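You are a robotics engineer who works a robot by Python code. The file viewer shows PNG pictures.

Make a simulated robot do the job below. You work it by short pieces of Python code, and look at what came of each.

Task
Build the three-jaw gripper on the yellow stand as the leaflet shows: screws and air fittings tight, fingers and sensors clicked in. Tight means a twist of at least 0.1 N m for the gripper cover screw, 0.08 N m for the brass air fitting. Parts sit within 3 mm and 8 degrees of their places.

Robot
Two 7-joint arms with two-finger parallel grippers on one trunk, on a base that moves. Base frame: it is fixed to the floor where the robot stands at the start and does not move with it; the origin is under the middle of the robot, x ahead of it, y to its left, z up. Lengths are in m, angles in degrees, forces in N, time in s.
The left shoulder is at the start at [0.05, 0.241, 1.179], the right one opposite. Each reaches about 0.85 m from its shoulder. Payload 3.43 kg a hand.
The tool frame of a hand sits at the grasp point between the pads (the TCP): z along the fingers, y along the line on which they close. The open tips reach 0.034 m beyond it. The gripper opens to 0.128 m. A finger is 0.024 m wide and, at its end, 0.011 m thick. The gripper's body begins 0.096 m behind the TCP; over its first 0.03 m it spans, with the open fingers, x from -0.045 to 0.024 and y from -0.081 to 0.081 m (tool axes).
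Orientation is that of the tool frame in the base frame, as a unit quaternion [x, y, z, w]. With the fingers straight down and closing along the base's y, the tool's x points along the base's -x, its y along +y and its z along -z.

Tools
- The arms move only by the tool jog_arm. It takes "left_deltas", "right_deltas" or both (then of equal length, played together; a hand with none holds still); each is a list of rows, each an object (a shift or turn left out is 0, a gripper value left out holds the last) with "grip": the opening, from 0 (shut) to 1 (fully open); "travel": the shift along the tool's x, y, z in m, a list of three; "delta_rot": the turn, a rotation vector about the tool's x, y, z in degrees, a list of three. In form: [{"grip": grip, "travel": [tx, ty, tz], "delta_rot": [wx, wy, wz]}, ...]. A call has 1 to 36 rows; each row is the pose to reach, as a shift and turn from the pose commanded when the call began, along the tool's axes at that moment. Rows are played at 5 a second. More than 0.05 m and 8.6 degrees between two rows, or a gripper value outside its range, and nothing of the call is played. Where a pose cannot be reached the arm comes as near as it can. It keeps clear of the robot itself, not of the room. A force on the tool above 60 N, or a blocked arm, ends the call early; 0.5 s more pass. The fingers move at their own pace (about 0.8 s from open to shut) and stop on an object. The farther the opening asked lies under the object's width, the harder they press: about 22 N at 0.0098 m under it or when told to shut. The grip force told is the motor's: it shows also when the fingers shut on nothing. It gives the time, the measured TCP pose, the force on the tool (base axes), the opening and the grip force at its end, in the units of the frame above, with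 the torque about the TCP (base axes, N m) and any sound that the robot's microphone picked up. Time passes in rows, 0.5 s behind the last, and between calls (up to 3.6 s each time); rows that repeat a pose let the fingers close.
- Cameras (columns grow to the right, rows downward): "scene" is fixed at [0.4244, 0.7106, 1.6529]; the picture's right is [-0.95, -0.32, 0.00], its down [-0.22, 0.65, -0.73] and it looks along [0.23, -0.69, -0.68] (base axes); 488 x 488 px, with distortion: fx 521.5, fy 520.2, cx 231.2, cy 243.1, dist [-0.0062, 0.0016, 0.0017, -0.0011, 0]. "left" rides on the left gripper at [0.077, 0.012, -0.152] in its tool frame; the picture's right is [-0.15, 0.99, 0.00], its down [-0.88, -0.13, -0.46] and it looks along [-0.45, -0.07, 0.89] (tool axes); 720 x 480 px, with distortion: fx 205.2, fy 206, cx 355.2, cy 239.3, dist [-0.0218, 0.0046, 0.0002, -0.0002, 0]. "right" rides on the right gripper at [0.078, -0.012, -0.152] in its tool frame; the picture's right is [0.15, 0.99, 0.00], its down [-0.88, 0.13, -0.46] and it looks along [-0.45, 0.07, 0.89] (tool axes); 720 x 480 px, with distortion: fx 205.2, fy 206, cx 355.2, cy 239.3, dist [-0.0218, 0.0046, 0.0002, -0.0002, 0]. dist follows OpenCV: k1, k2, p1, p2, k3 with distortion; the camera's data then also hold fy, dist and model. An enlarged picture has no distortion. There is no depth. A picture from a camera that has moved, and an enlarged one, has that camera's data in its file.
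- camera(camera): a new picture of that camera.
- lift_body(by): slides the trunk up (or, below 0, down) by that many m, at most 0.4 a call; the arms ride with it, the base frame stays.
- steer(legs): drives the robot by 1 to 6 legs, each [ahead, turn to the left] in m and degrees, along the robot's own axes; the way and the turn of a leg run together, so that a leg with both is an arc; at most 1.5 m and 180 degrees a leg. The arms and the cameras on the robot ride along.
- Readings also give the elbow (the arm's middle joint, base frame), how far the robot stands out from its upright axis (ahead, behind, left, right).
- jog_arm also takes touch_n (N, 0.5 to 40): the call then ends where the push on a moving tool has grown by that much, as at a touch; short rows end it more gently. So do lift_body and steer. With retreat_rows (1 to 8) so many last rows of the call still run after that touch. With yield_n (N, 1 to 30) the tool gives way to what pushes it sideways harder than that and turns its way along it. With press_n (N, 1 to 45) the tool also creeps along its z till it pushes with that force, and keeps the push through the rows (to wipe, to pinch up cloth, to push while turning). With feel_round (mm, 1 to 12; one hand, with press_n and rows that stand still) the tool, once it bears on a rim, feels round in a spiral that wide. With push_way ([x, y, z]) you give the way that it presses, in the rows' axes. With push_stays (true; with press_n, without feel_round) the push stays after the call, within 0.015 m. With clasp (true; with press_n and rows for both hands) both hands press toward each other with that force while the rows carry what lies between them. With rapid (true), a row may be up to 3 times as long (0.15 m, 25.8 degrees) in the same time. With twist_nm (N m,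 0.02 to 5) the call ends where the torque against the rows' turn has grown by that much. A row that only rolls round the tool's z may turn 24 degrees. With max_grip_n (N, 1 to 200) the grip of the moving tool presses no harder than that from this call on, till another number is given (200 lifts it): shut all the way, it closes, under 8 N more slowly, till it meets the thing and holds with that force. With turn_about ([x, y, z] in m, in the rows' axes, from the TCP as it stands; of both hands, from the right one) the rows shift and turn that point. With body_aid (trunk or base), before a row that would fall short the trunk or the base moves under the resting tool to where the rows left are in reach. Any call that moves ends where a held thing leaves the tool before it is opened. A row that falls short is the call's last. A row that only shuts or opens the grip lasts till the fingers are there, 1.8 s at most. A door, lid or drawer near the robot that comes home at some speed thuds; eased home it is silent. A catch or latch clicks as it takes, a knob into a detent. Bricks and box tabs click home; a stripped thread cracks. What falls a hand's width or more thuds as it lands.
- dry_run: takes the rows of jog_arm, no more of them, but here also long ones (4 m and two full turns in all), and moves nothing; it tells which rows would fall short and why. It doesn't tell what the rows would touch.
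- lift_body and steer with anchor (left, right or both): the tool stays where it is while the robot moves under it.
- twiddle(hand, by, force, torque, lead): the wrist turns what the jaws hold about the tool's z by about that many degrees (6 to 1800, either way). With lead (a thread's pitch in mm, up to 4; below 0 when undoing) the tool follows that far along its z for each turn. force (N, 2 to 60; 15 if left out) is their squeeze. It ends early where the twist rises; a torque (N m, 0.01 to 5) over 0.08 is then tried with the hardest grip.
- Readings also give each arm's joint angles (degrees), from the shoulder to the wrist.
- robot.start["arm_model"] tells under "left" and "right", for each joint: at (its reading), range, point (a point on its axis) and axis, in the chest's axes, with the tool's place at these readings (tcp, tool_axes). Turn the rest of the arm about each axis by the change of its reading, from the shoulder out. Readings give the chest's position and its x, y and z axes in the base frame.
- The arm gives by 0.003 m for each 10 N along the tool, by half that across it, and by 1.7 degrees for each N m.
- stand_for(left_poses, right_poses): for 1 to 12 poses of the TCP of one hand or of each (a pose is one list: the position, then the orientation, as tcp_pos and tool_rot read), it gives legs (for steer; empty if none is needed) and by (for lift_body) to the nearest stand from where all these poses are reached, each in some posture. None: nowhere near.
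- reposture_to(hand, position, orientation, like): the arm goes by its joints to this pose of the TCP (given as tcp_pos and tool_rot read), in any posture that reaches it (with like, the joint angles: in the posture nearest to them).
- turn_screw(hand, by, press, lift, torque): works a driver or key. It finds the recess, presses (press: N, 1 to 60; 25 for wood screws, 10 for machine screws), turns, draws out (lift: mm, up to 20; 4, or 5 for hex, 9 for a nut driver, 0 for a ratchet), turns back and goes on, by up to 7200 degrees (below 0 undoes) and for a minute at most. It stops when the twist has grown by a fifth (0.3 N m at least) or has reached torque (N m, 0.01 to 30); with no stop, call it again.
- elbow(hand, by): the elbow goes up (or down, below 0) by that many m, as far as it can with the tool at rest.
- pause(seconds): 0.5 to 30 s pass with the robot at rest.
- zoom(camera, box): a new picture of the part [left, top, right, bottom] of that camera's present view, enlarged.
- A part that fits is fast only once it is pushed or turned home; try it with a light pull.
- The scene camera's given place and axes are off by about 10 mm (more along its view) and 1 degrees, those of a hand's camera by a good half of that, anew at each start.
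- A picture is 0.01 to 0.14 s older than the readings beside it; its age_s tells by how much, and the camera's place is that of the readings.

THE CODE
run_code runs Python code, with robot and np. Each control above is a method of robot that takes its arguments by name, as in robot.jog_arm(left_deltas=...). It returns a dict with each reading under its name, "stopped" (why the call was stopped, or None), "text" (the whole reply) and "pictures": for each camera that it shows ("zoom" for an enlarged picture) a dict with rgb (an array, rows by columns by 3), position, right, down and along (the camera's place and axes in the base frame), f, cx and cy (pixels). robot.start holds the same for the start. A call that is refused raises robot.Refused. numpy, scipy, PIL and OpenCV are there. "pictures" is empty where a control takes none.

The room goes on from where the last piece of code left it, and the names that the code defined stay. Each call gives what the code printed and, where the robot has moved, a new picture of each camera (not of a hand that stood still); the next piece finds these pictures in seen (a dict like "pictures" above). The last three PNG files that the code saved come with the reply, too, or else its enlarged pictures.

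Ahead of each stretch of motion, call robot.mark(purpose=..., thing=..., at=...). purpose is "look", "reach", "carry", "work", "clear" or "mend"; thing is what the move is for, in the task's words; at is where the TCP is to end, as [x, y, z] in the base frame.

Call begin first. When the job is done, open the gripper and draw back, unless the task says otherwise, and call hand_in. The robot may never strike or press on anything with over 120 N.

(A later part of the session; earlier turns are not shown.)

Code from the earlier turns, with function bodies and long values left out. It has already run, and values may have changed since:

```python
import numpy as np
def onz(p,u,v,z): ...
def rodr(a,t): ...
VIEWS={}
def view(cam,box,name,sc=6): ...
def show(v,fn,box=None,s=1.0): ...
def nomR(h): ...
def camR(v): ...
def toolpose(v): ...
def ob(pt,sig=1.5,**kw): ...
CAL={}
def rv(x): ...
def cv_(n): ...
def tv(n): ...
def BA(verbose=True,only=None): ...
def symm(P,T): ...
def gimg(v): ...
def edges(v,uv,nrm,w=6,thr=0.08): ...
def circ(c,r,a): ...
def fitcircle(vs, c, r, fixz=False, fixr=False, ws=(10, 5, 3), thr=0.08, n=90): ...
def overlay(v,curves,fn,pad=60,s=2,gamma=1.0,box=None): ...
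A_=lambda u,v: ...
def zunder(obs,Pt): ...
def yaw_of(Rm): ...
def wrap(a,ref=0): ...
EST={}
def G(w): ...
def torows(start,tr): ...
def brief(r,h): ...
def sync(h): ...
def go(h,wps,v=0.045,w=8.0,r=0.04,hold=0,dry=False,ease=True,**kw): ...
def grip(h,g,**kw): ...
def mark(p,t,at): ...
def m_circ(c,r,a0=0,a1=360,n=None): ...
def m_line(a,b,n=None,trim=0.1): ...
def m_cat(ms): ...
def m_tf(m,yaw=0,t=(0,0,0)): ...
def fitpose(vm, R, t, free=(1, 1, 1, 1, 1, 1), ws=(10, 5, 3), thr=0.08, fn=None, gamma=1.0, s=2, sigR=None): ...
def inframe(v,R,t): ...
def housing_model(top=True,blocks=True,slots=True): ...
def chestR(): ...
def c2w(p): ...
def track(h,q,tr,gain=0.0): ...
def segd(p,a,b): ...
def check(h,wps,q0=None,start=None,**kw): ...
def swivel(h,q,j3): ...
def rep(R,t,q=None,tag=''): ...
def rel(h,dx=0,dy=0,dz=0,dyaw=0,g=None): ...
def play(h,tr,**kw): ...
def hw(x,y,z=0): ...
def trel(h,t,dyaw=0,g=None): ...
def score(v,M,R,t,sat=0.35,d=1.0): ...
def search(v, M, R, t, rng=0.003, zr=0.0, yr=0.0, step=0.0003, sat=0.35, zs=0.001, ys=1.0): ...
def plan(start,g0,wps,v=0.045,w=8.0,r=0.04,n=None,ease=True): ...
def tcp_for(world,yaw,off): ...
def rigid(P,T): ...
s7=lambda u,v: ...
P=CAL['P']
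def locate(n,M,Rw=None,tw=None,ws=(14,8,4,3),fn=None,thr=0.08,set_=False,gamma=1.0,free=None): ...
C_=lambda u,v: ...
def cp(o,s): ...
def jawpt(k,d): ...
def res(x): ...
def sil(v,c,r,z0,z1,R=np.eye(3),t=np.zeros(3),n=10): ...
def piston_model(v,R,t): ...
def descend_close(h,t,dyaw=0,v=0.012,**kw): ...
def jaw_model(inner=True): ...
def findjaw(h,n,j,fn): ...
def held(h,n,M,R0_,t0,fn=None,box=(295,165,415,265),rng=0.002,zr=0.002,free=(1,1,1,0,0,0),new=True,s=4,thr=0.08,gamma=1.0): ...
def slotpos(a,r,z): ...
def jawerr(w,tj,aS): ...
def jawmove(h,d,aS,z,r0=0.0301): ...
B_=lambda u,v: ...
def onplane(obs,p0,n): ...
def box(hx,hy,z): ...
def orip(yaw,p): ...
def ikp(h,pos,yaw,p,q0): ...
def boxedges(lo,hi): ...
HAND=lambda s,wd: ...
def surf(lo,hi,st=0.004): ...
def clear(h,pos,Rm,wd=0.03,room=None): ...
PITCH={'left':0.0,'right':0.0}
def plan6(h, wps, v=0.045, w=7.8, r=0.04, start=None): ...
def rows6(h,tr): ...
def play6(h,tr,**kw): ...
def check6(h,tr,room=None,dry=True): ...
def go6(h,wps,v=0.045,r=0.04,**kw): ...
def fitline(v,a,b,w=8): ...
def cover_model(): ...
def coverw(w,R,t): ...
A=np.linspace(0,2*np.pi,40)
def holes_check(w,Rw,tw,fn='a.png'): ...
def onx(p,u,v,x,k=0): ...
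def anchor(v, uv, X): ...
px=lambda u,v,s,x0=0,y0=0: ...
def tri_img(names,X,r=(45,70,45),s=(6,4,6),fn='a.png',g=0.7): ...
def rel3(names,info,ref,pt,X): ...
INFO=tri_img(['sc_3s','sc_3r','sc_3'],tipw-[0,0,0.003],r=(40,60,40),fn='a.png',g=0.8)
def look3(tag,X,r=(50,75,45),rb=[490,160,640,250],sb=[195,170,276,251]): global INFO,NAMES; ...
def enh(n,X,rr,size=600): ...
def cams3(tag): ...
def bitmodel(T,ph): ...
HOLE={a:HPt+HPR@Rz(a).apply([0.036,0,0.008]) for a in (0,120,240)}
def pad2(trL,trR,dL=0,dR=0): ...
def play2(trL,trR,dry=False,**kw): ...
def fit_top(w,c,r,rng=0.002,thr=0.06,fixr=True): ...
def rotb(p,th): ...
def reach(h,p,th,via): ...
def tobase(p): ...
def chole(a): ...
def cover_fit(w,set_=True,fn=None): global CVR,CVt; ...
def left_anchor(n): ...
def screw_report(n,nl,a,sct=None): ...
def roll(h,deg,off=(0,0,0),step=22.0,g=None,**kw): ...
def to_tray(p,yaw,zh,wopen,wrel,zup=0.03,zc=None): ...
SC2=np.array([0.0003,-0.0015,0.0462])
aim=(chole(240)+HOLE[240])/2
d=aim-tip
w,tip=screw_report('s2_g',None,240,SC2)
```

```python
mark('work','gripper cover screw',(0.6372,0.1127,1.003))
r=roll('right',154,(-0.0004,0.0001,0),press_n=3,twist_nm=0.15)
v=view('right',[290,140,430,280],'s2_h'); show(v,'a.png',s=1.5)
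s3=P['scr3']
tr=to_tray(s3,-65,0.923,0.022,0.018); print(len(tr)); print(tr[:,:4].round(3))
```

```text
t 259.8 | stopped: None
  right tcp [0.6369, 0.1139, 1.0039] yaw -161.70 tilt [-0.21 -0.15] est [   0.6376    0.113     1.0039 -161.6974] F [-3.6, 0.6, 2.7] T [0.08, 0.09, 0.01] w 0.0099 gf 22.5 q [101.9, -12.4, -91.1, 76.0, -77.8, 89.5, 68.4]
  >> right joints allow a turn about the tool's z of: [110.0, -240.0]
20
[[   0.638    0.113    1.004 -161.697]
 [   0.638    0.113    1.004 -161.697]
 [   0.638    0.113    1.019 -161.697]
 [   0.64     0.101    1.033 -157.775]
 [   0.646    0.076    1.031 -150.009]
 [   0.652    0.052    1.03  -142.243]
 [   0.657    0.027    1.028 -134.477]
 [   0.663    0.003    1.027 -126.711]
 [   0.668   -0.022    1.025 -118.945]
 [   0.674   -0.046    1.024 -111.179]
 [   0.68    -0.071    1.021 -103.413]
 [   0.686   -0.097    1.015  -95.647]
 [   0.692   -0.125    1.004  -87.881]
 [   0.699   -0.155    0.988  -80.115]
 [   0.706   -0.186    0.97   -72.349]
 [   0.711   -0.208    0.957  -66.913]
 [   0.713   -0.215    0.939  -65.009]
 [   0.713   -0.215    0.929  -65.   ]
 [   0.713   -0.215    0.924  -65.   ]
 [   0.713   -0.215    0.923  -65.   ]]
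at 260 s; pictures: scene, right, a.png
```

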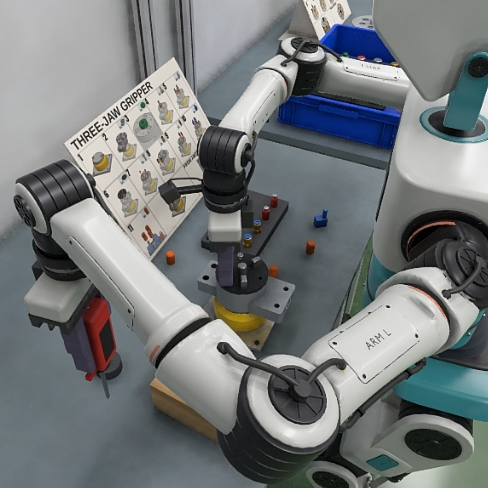

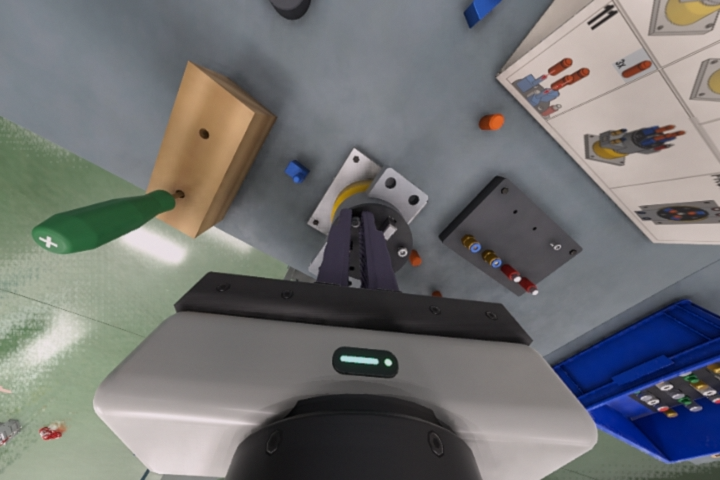

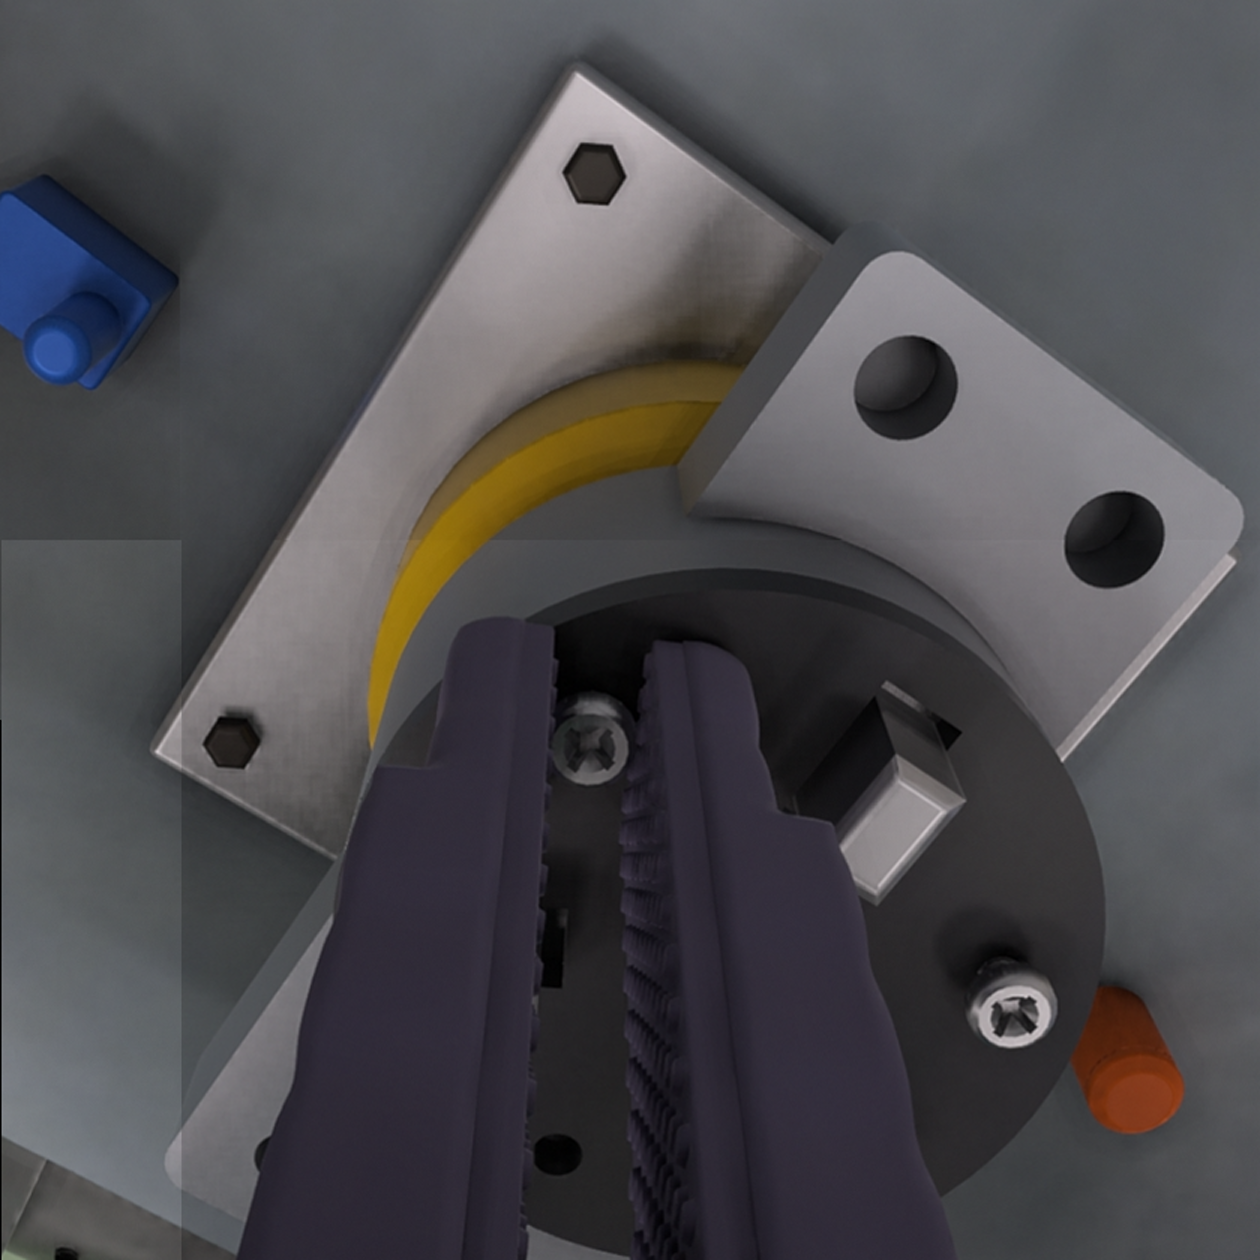

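```python
mark('reach','gripper cover screw',(s3[0],s3[1],0.911))
tr=to_tray(s3,-65,0.922,0.022,0.018,zup=0.034)
r=play('right',tr)
v=view('right',[295,150,415,250],'s3_a'); show(v,'a.png',s=2)
v=view('scene',[205,225,286,306],'s3_as'); show(v,'c.png',s=2)
```

```text
t 265.0 | stopped: None
  right tcp [0.7142, -0.216, 0.9207] yaw -65.19 tilt [-0.16 -0.03] est [  0.7126  -0.2151   0.922  -65.    ] F [-0.2, 0.9, -0.6] T [-0.02, 0.0, 0.01] w 0.0219 gf 0.1 q [87.1, 42.3, -90.1, 102.8, -92.4, 88.5, -55.9]
  >> right joints allow a turn about the tool's z of: [230.0, -110.0]
at 265 s; pictures: scene, right, a.png, c.png
```

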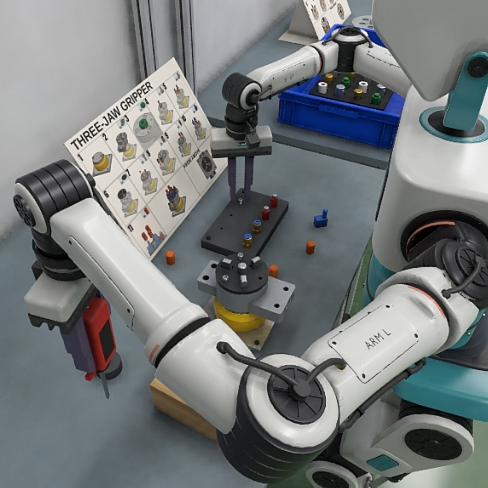

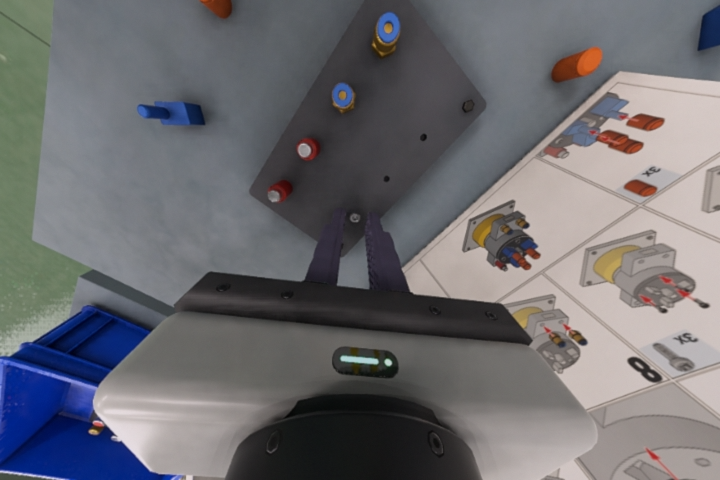

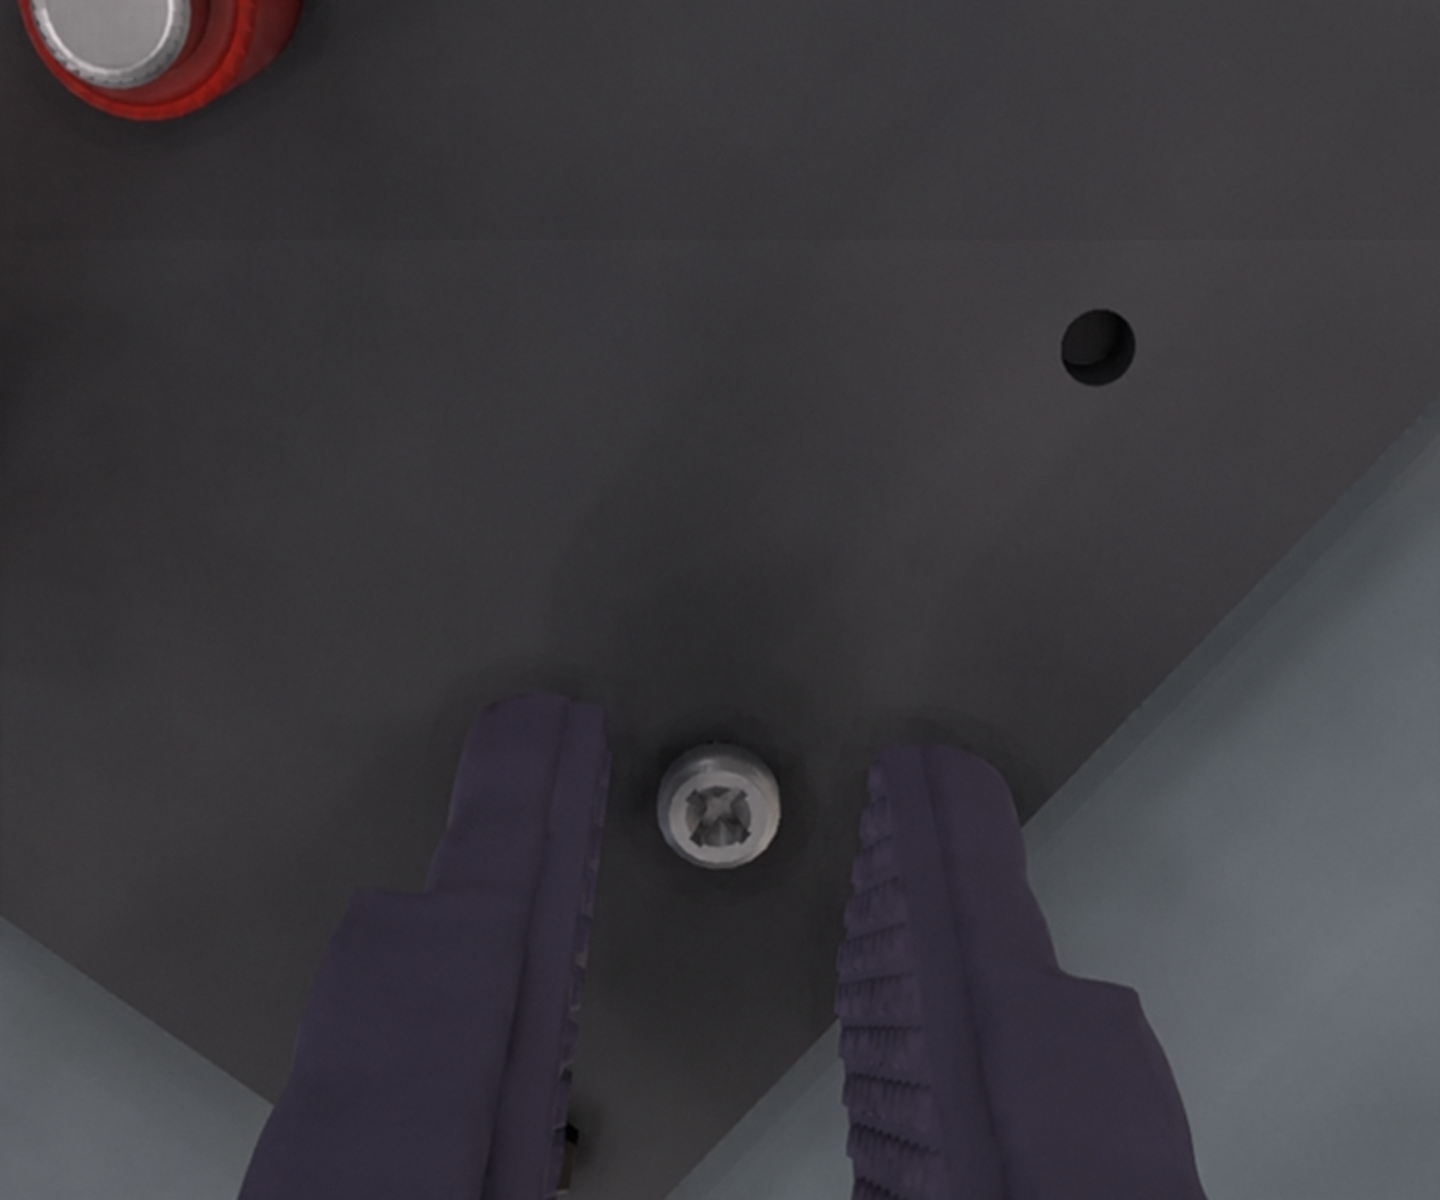

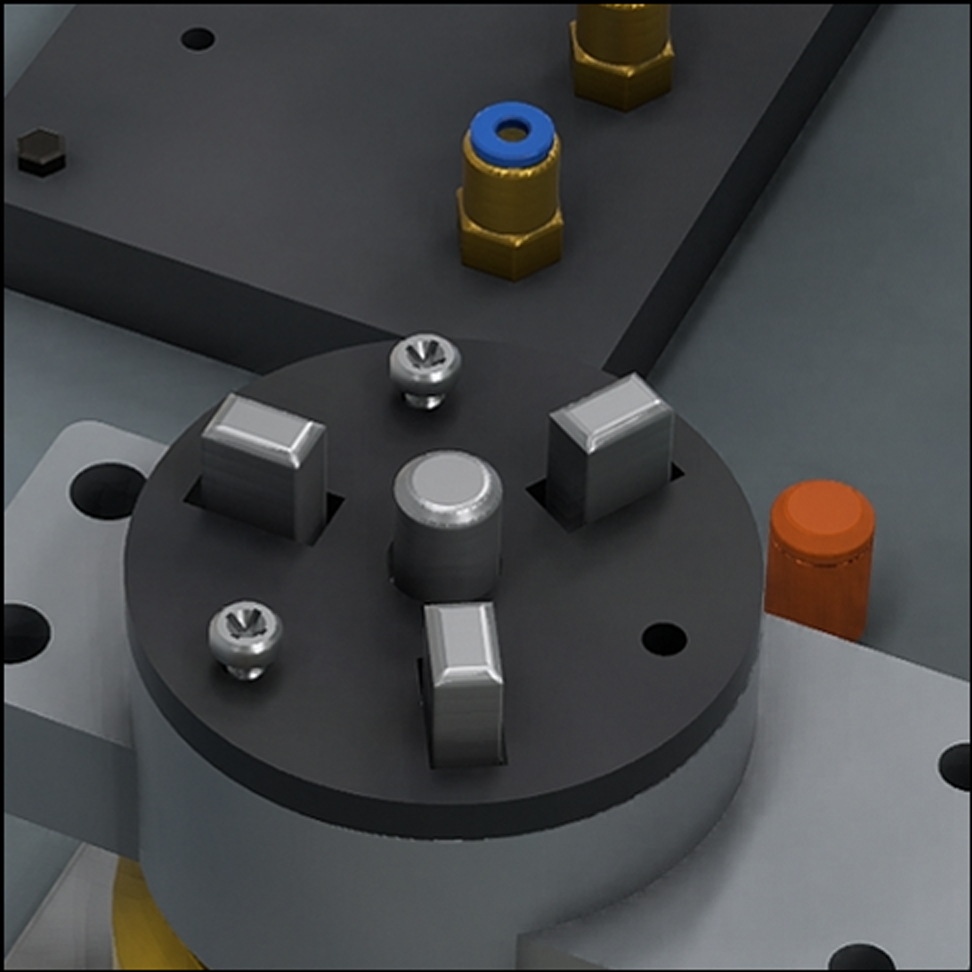

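```python
w=cv_('s3_a'); wt=tv('s3_a'); zt=w['pt'][2]-0.882
c=onz(wt,*px(719,816,2),zt); print(w['pt'],c)
EST['right'][:3]=w['pt']
r=go('right',[trel('right',(c[0],c[1]*1.5,0.003)),trel('right',(c[0],c[1]*1.5,c[2]-0.0298))],v=0.005,r=0.001)
v=view('right',[315,180,395,250],'s3_b'); show(v,'a.png',s=3); print(cv_('s3_b')['pt'])
wt=tv('s3_b'); zt=cv_('s3_b')['pt'][2]-0.882
overlay(wt,[circ((0,0,zt),0.004,A),circ((0,0,zt+0.002),0.0055,A)],'a.png',s=6,pad=50,gamma=0.7)
```

```text
[ 0.7144 -0.2154  0.9212] [ 0.0009 -0.0008  0.0392]
t 265.9 | stopped: None
  right tcp [0.7119, -0.2165, 0.9127] yaw -65.19 tilt [-0.16 -0.03] est [  0.7129  -0.2151   0.9118 -65.    ] F [0.3, 0.0, 0.6] T [-0.04, 0.01, 0.01] w 0.0219 gf 0.1 q [86.2, 42.4, -90.5, 103.1, -93.4, 87.7, -55.6]
  >> right joints allow a turn about the tool's z of: [230.0, -110.0]
[ 0.7124 -0.2152  0.913 ]
at 266 s; pictures: scene, right, a.png
```

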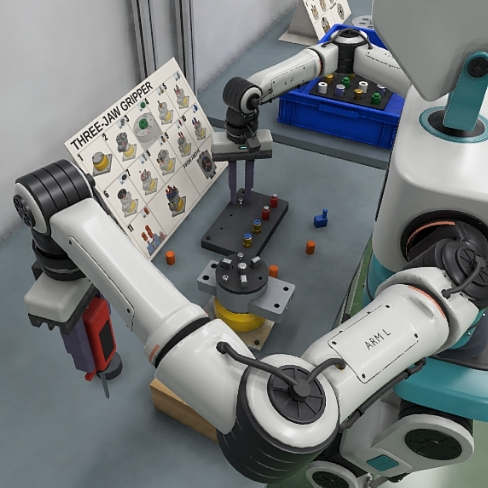

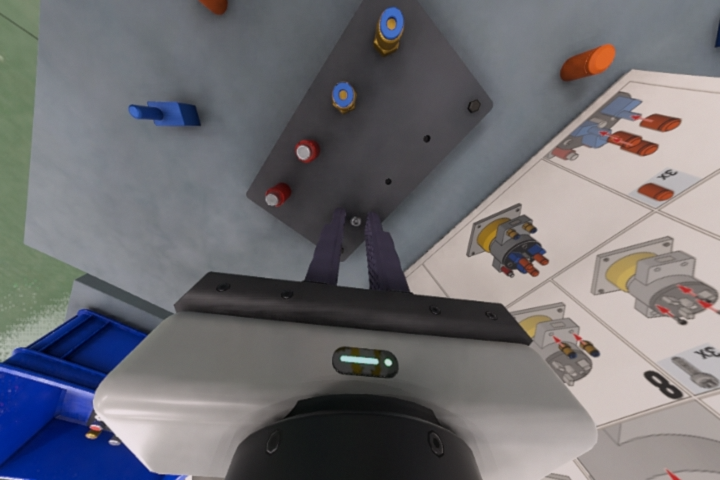

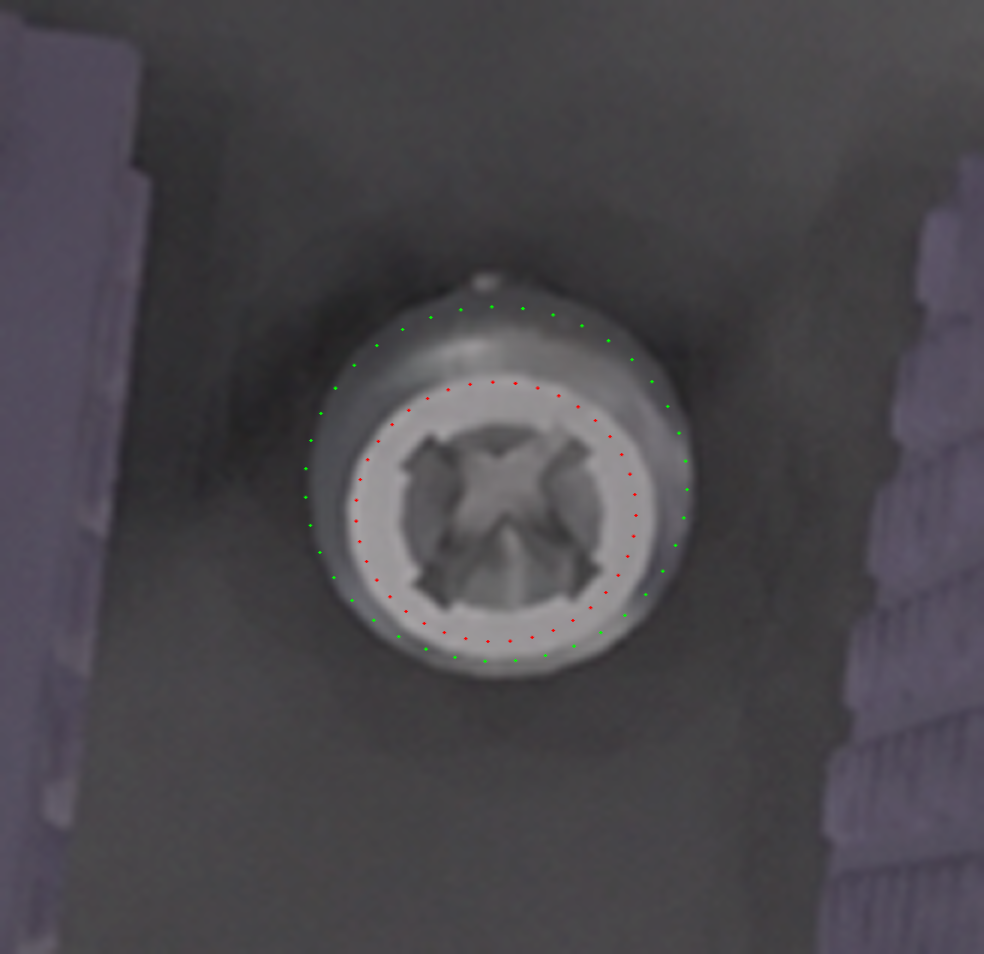

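```python
EST['right'][:3]=cv_('s3_b')['pt']
e=EST['right']; r=play('right',np.array([np.r_[e[:2],e[2]-0.0015,e[3],G(0.02)],np.r_[e[:2],e[2]-0.0015,e[3],0.0]]))
v=view('right',[315,180,395,250],'s3_c'); show(v,'c.png',[120,120,360,360],s=4); p3=cv_('s3_c')['pt']; print(p3)
if abs(r['right_gripper_width']-0.0098)<0.0006:
    EST['right'][:3]=p3
    SC3=np.array([-0.0004,0.0001,p3[2]-0.882+0.0186])
    yw=-8.0; T=tcp_for(HOLE[0]+[0,0,0.006],yw,SC3)
    mark('carry','gripper cover screw',(T[0],T[1],1.004))
    e=EST['right']
    up=np.array([[e[0],e[1],e[2]+d,e[3],0.0] for d in (0.004,0.012)])
    rest=plan(up[-1][:4],0.0,[(e[0],e[1],0.975,e[3]),(0.62,-0.01,1.047,-25),(T[0],T[1],1.047,yw),T],v=0.04,r=[0.03,0.05,0.012])
    r=play('right',np.vstack([up,rest]))
    v=view('right',[270,120,430,300],'s3_d')
    v=view('left',[30,50,200,200],'s3_dl')
    w,tip=screw_report('s3_d','s3_dl',0,SC3)
```

```text
t 266.7 | stopped: None
  right tcp [0.7132, -0.2164, 0.911] yaw -64.68 tilt [-0.16 -0.04] est [  0.7124  -0.2152   0.9115 -65.    ] F [-0.3, 0.4, 0.2] T [0.01, 0.02, 0.0] w 0.0096 gf 21.9 q [86.1, 42.3, -90.6, 103.0, -93.5, 87.5, -56.1]
  >> right joints allow a turn about the tool's z of: [230.0, -110.0]
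[ 0.7132 -0.2154  0.9108]
t 270.3 | stopped: None
  right tcp [0.5784, 0.0874, 1.0169] yaw -7.68 tilt [0. 0.] est [ 0.5793  0.0886  1.0199 -8.    ] F [-1.3, 0.6, 0.8] T [0.02, 0.02, -0.01] w 0.0096 gf 21.7 q [98.8, -7.7, -83.6, 92.5, -81.0, 94.7, -72.8]
  >> right joints allow a turn about the tool's z of: [250.0, -100.0]
located right [ 0.5782  0.0886  1.0172 -7.7513] tilt [-0.01 -0.1 ] vs est [-1.1  -0.06 -2.75  0.25] vs reading [-1.25 -0.14  0.38] (0.11, 103, 108)
cover offset [ 0.39 -0.08  8.  ] yaw 0.18 (0.33, 136, 348)
tip - cover hole [-1.49  0.05  3.22] tip - thread [-1.11 -0.15 11.25]
at 270 s; pictures: scene, right, c.png, a.png
```

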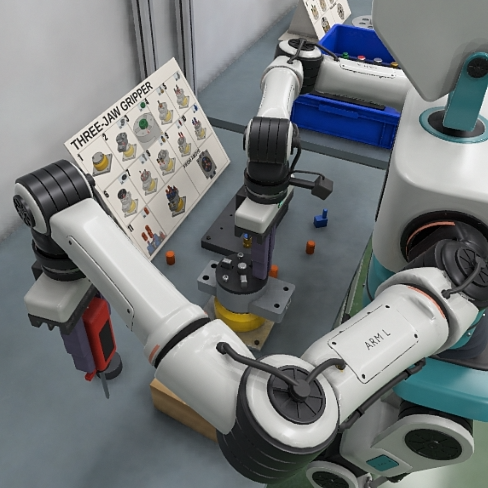

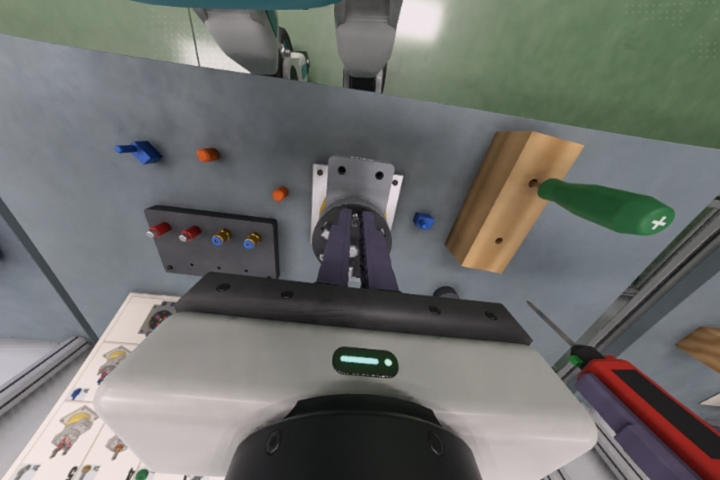

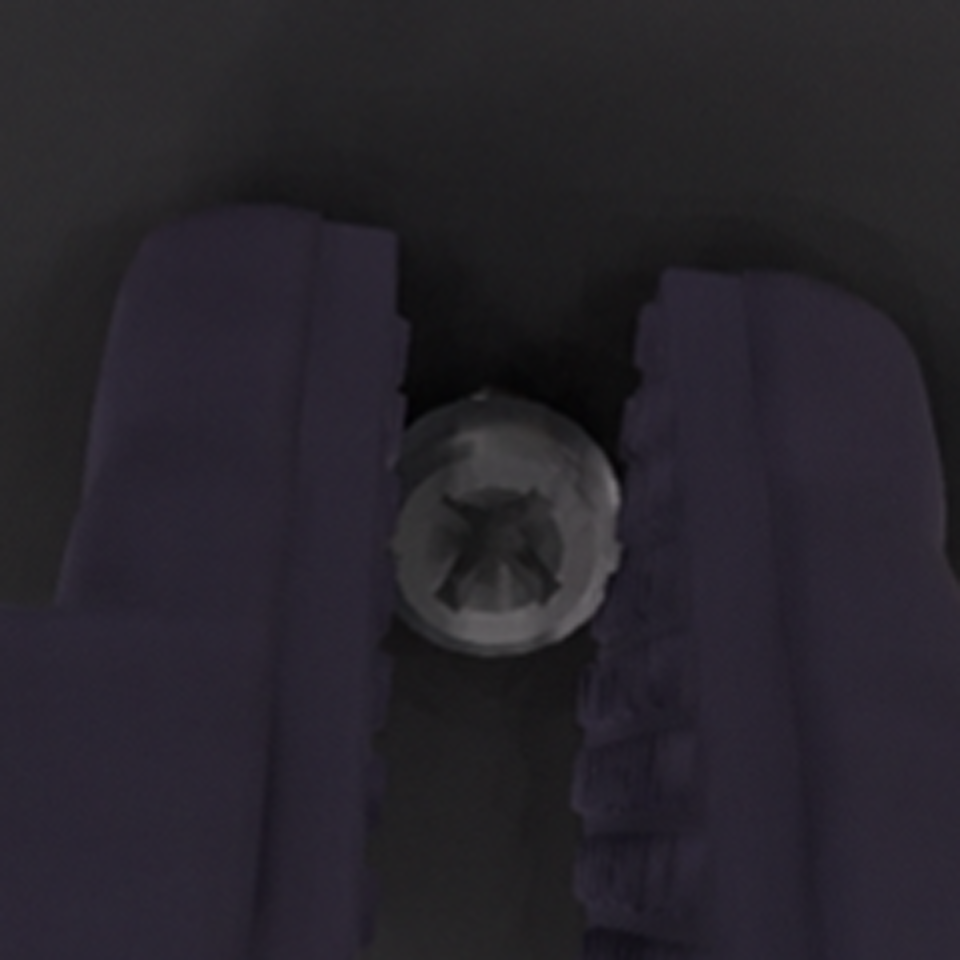

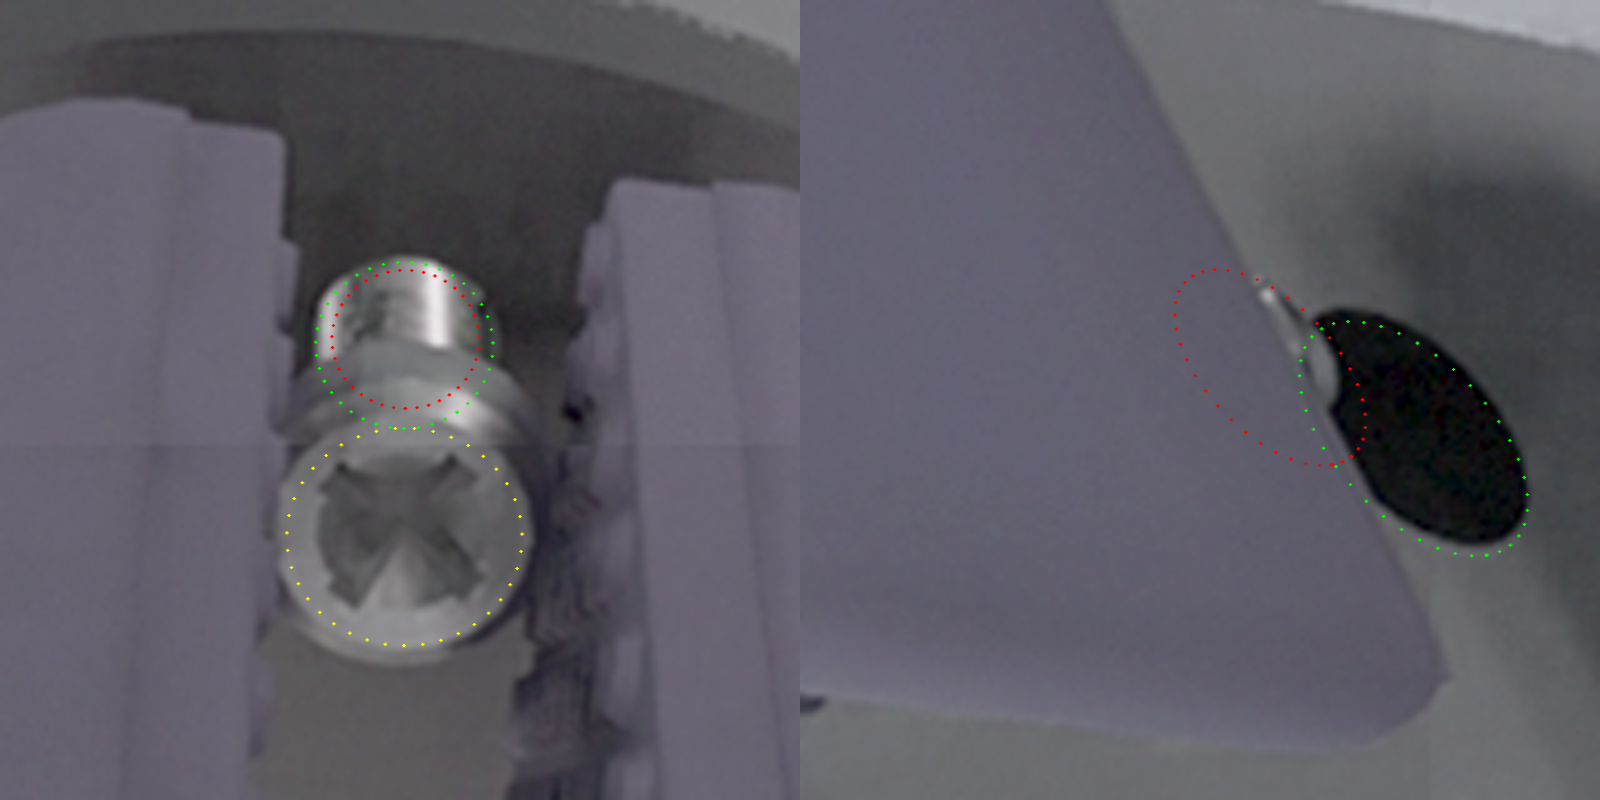

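```python
r=go('right',[rel('right',0.0012,0.0002,-0.002),rel('right',0.0012,0.0002,-0.0155)],v=0.0015,r=0.0005,touch_n=3)
v=view('right',[270,120,430,300],'s3_e')
w,tip=screw_report('s3_e',None,0,SC3)
```

```text
t 272.0 | stopped: stopped in row 6 (right hand): the force on the tool changed by as much as was asked; the commanded pose now lies on the row's line, as far along as the tool got
  right tcp [0.5792, 0.0892, 1.0145] yaw -7.68 tilt [-0.11  0.01] est [ 0.5794  0.0888  1.0145 -7.7513] F [0.5, -0.4, 0.6] T [0.0, 0.0, 0.03] w 0.0096 gf 22.0 q [98.6, -7.7, -83.9, 92.4, -81.2, 94.6, -73.0]
  >> right joints allow a turn about the tool's z of: [250.0, -100.0]
  >> stopped in row 6 (right hand): the force on the tool changed by as much as was asked; the commanded pose now lies on the row's line, as far along as the tool got
located right [ 0.5788  0.0882  1.0145 -7.7024] tilt [-0.04 -0.09] vs est [-0.52 -0.56 -0.01  0.05] vs reading [-0.28 -1.55 -0.27] (0.11, 102, 108)
cover offset [ 0.39 -0.08  8.  ] yaw 0.16 (0.33, 123, 348)
tip - cover hole [-0.83 -0.3   0.55] tip - thread [-0.46 -0.49  8.58]
at 272 s; pictures: scene, a.png
```

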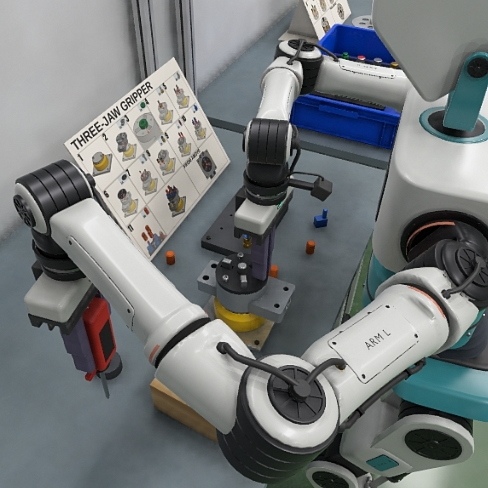

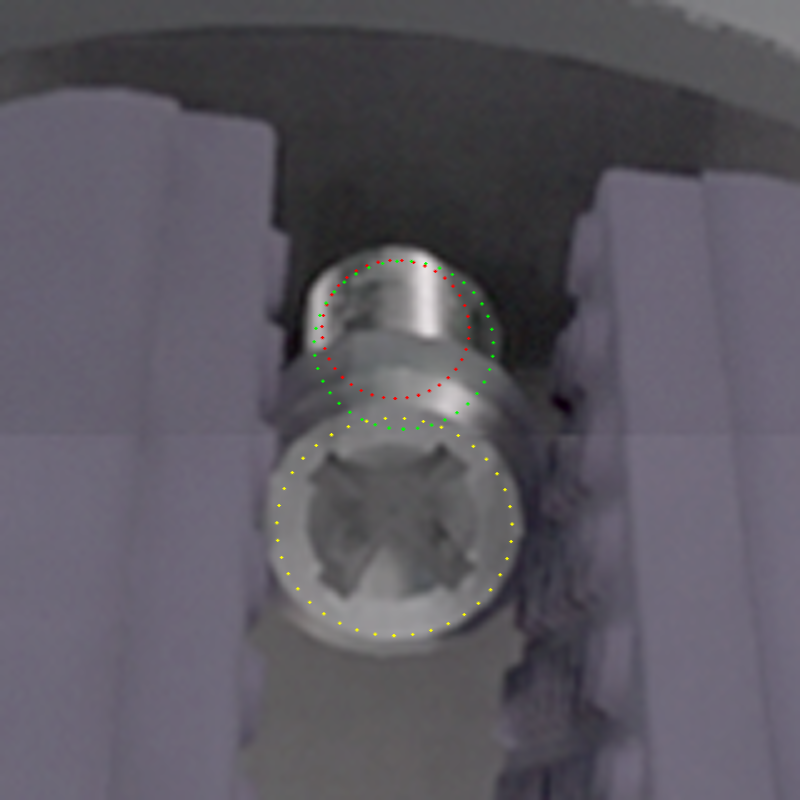

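```python
r=go('right',[rel('right',0.0009,0.0006,0.0002),rel('right',0.0008,0.0006,-0.013)],v=0.0013,r=0.0002,touch_n=3)
v=view('right',[270,120,430,300],'s3_f')
w,tip=screw_report('s3_f',None,0,SC3)
```

```text
t 274.6 | stopped: stopped in row 11 (right hand): the force on the tool changed by as much as was asked; the commanded pose now lies on the row's line, as far along as the tool got
  right tcp [0.5799, 0.0896, 1.0041] yaw -7.68 tilt [-0.11  0.01] est [ 0.5797  0.0888  1.0041 -7.7024] F [-0.2, -1.8, -0.7] T [-0.05, 0.0, 0.03] w 0.0096 gf 21.9 q [97.6, -7.8, -85.1, 92.5, -82.2, 93.6, -73.0]
  >> right joints allow a turn about the tool's z of: [250.0, -100.0]
  >> stopped in row 11 (right hand): the force on the tool changed by as much as was asked; the commanded pose now lies on the row's line, as far along as the tool got
located right [ 0.5799  0.0887  1.0035 -7.4816] tilt [-0.12 -0.13] vs est [ 0.19 -0.05 -0.58  0.22] vs reading [-0.41 -1.57 -0.95] (0.19, 106, 108)
cover offset [ 0.41 -0.06  8.  ] yaw 0.04 (0.51, 123, 348)
tip - cover hole [  0.08   0.12 -10.43] tip - thread [ 0.48  0.03 -2.4 ]
at 275 s; pictures: scene, right, a.png
```

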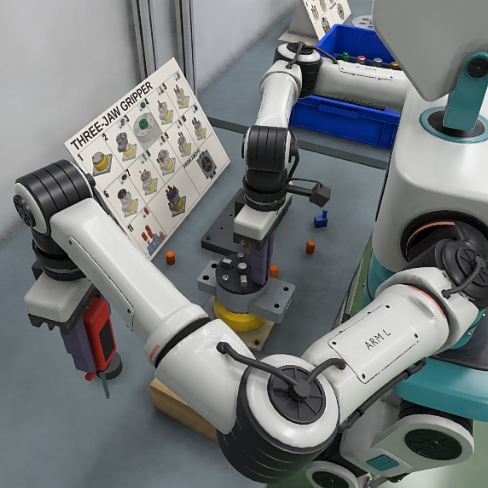

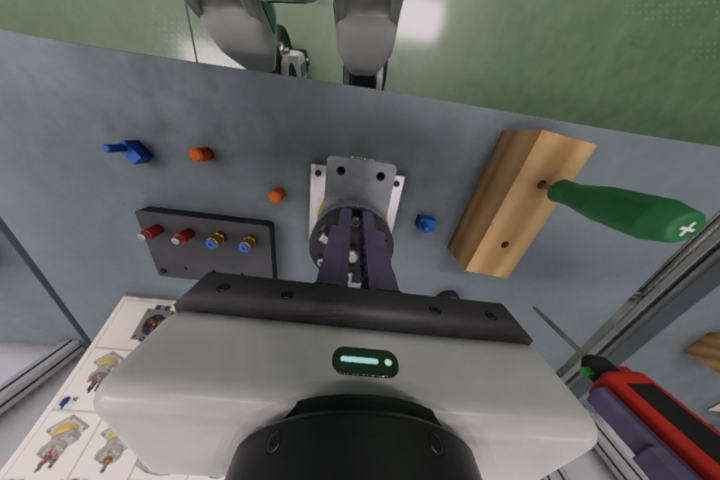

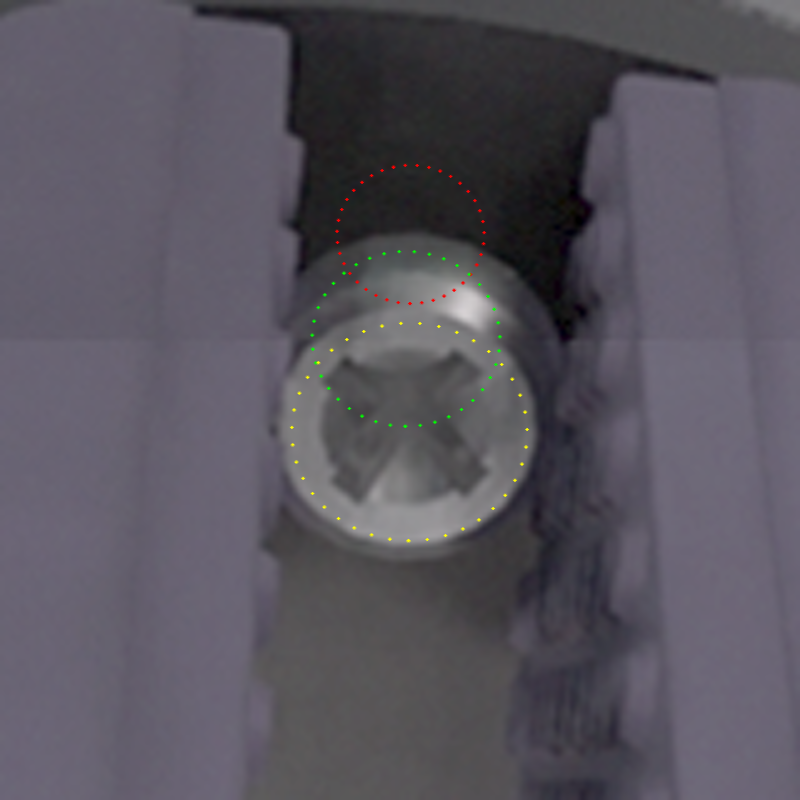

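```python
mark('work','gripper cover screw',(0.5799,0.0887,1.003))
r=roll('right',154,(-0.0004,0.0001,0),press_n=3,twist_nm=0.15)
f2=P['fit2']
trR=to_tray(f2,-50,0.955,0.034,0.018,zup=0.034); trR=np.c_[trR,0*trR[:,0]]
BIT=np.array([0.0026,0.0002,0.1570])
def drv_tcp(tip,yaw): return tuple(np.array(tip)-orip(yaw,PITCH['left']).apply(BIT))+(yaw,)
HZ=0.974
T=drv_tcp(np.r_[HOLE[240][:2],HZ+0.009],10.0); print(T)
trL=plan6('left',[(0.70,0.24,1.155,6,0,-1.2),(T[0],T[1],1.155,10,0,-1.2),T+(0,-1.2)],r=[0.05,0.012])
a,b=pad2(trL,trR,8,0); play2(a,b,dry=True); print(np.linalg.norm((a-b)[:,:2],axis=1).round(2))
```

```text
t 276.6 | stopped: None
  right tcp [0.579, 0.09, 1.0041] yaw -162.06 tilt [-0.15 -0.49] est [   0.5806    0.089     1.0041 -162.0558] F [-1.7, -2.2, 2.9] T [-0.01, 0.03, 0.0] w 0.0096 gf 21.8 q [105.5, -7.9, -91.9, 92.1, -74.4, 85.9, 79.6]
  >> right joints allow a turn about the tool's z of: [100.0, -250.0]
(np.float64(0.6365622446770101), np.float64(0.11242813508528869), np.float64(1.1400200175972475), 10.0)
22 rows every row is in reach
[0.32 0.32 0.32 0.32 0.33 0.35 0.36 0.37 0.37 0.35 0.33 0.31 0.28 0.26 0.24 0.23 0.23 0.24 0.24 0.24 0.24 0.24]
at 277 s; pictures: scene, right
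```

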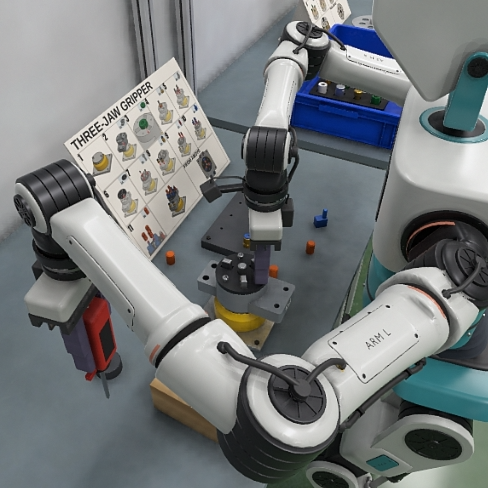

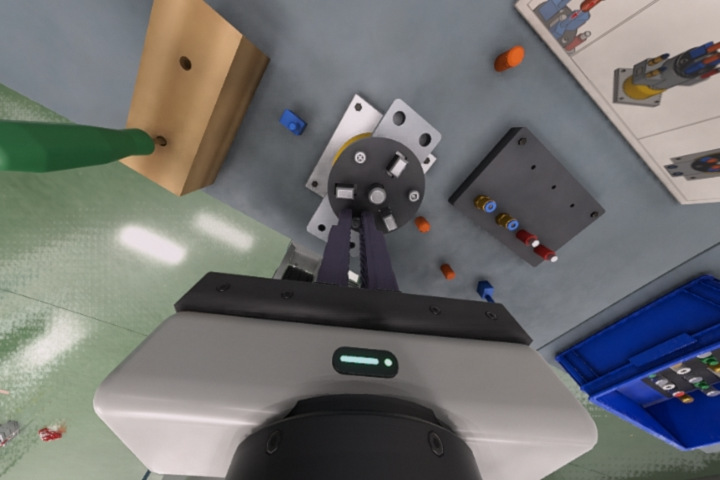

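```python
def pixel(h,pos,yaw,X,p=0):
    Rt=orip(yaw,p).as_matrix(); R=Rt@CAL[h][0]; c=np.array(pos)+Rt@CAL[h][1]; q=(np.array(X)-c)@R
    return np.round(np.c_[355.2+205.2*q[:,0]/q[:,2],239.3+206*q[:,1]/q[:,2]])
X=[np.r_[HOLE[k][:2],0.975] for k in (0,120,240)]
for yw in (-50,-30,-15,0):
    print(yw,pixel('right',(f2[0],f2[1],0.96),yw,X).tolist())
```

```text
-50 [[663.0, -212.0], [591.0, 14.0], [750.0, -98.0]]
-30 [[713.0, -14.0], [611.0, 125.0], [727.0, 94.0]]
-15 [[698.0, 108.0], [598.0, 195.0], [683.0, 195.0]]
0 [[661.0, 200.0], [573.0, 251.0], [632.0, 267.0]]
at 277 s; pictures: none, as the robot has not moved
```

```python
trR=to_tray(f2,-12,0.96,0.034,0.018,zup=0.034); trR=np.c_[trR,0*trR[:,0]]
a,b=pad2(trL,trR,12,0); print(len(a),np.linalg.norm((a-b)[:,:2],axis=1).round(2)); print(b[:,:4].round(3)[::2])
mark('reach','gripper cover screw',T)
r=play2(a,b)
RB=[560,70,720,260]
def look_drv(tag,X,r=(50,75,45),rb=RB):
    global INFO,NAMES
    view('scene',[205,225,286,306],tag+'s'); view('right',rb,tag+'r'); view('left',[270,100,450,230],tag)
    NAMES=[tag+'s',tag+'r',tag]; INFO=tri_img(NAMES,X,r=r,g=0.7)
    wl=cv_(tag); print('tip kin',((wl['pt']+wl['Rt']@BIT-X)*1000).round(1),'axis lean',np.degrees((wl['Rt']@np.array([0.017,0.002,1]))[:2]).round(2))
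look_drv('d1',np.r_[HOLE[240][:2],HZ],r=(60,170,50)); show(VIEWS['d1'],'b.png',s=1.5); show(VIEWS['d1r'],'c.png',s=1.3)
```

```text
27 [0.32 0.32 0.32 0.32 0.33 0.34 0.35 0.36 0.36 0.37 0.38 0.39 0.39 0.37 0.34 0.32 0.29 0.26 0.24 0.22 0.22 0.23 0.24 0.24 0.24 0.24 0.24]
[[   0.581    0.089    1.004 -162.056]
 [   0.581    0.089    1.019 -162.056]
 [   0.585    0.074    1.037 -150.922]
 [   0.592    0.053    1.034 -135.548]
 [   0.598    0.032    1.032 -120.174]
 [   0.604    0.011    1.03  -104.8  ]
 [   0.611   -0.01     1.028  -89.426]
 [   0.617   -0.032    1.025  -74.051]
 [   0.624   -0.054    1.02   -58.677]
 [   0.631   -0.078    1.012  -43.303]
 [   0.639   -0.104    1.002  -27.929]
 [   0.646   -0.126    0.99   -14.861]
 [   0.648   -0.131    0.966  -12.   ]
 [   0.648   -0.131    0.96   -12.   ]]
t 282.9 | stopped: None
  left tcp [0.6367, 0.1133, 1.1392] yaw 10.10 tilt [1.58 0.37] est [ 0.6366  0.1124  1.14   10.    ] F [-0.1, -0.7, -2.7] T [0.0, 0.0, 0.0] w 0.0423 gf 22.2 q [125.5, 38.6, -93.9, 109.6, -59.3, 97.7, -96.1]
  right tcp [0.6472, -0.1303, 0.9588] yaw -11.82 tilt [-0.05 -0.46] est [  0.6476  -0.1312   0.96   -12.    ] F [0.8, 0.7, 0.1] T [-0.01, 0.02, 0.01] w 0.0345 gf 0.1 q [89.4, 32.4, -85.9, 113.5, -89.0, 94.1, -88.8]
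  >> left joints allow a turn about the tool's z of: [80.0, -300.0]
  >> right joints allow a turn about the tool's z of: [260.0, -80.0]
tip kin [1.  0.7 8.5] axis lean [0.46 0.23]
at 283 s; pictures: scene, right, left, a.png, b.png, c.png
```

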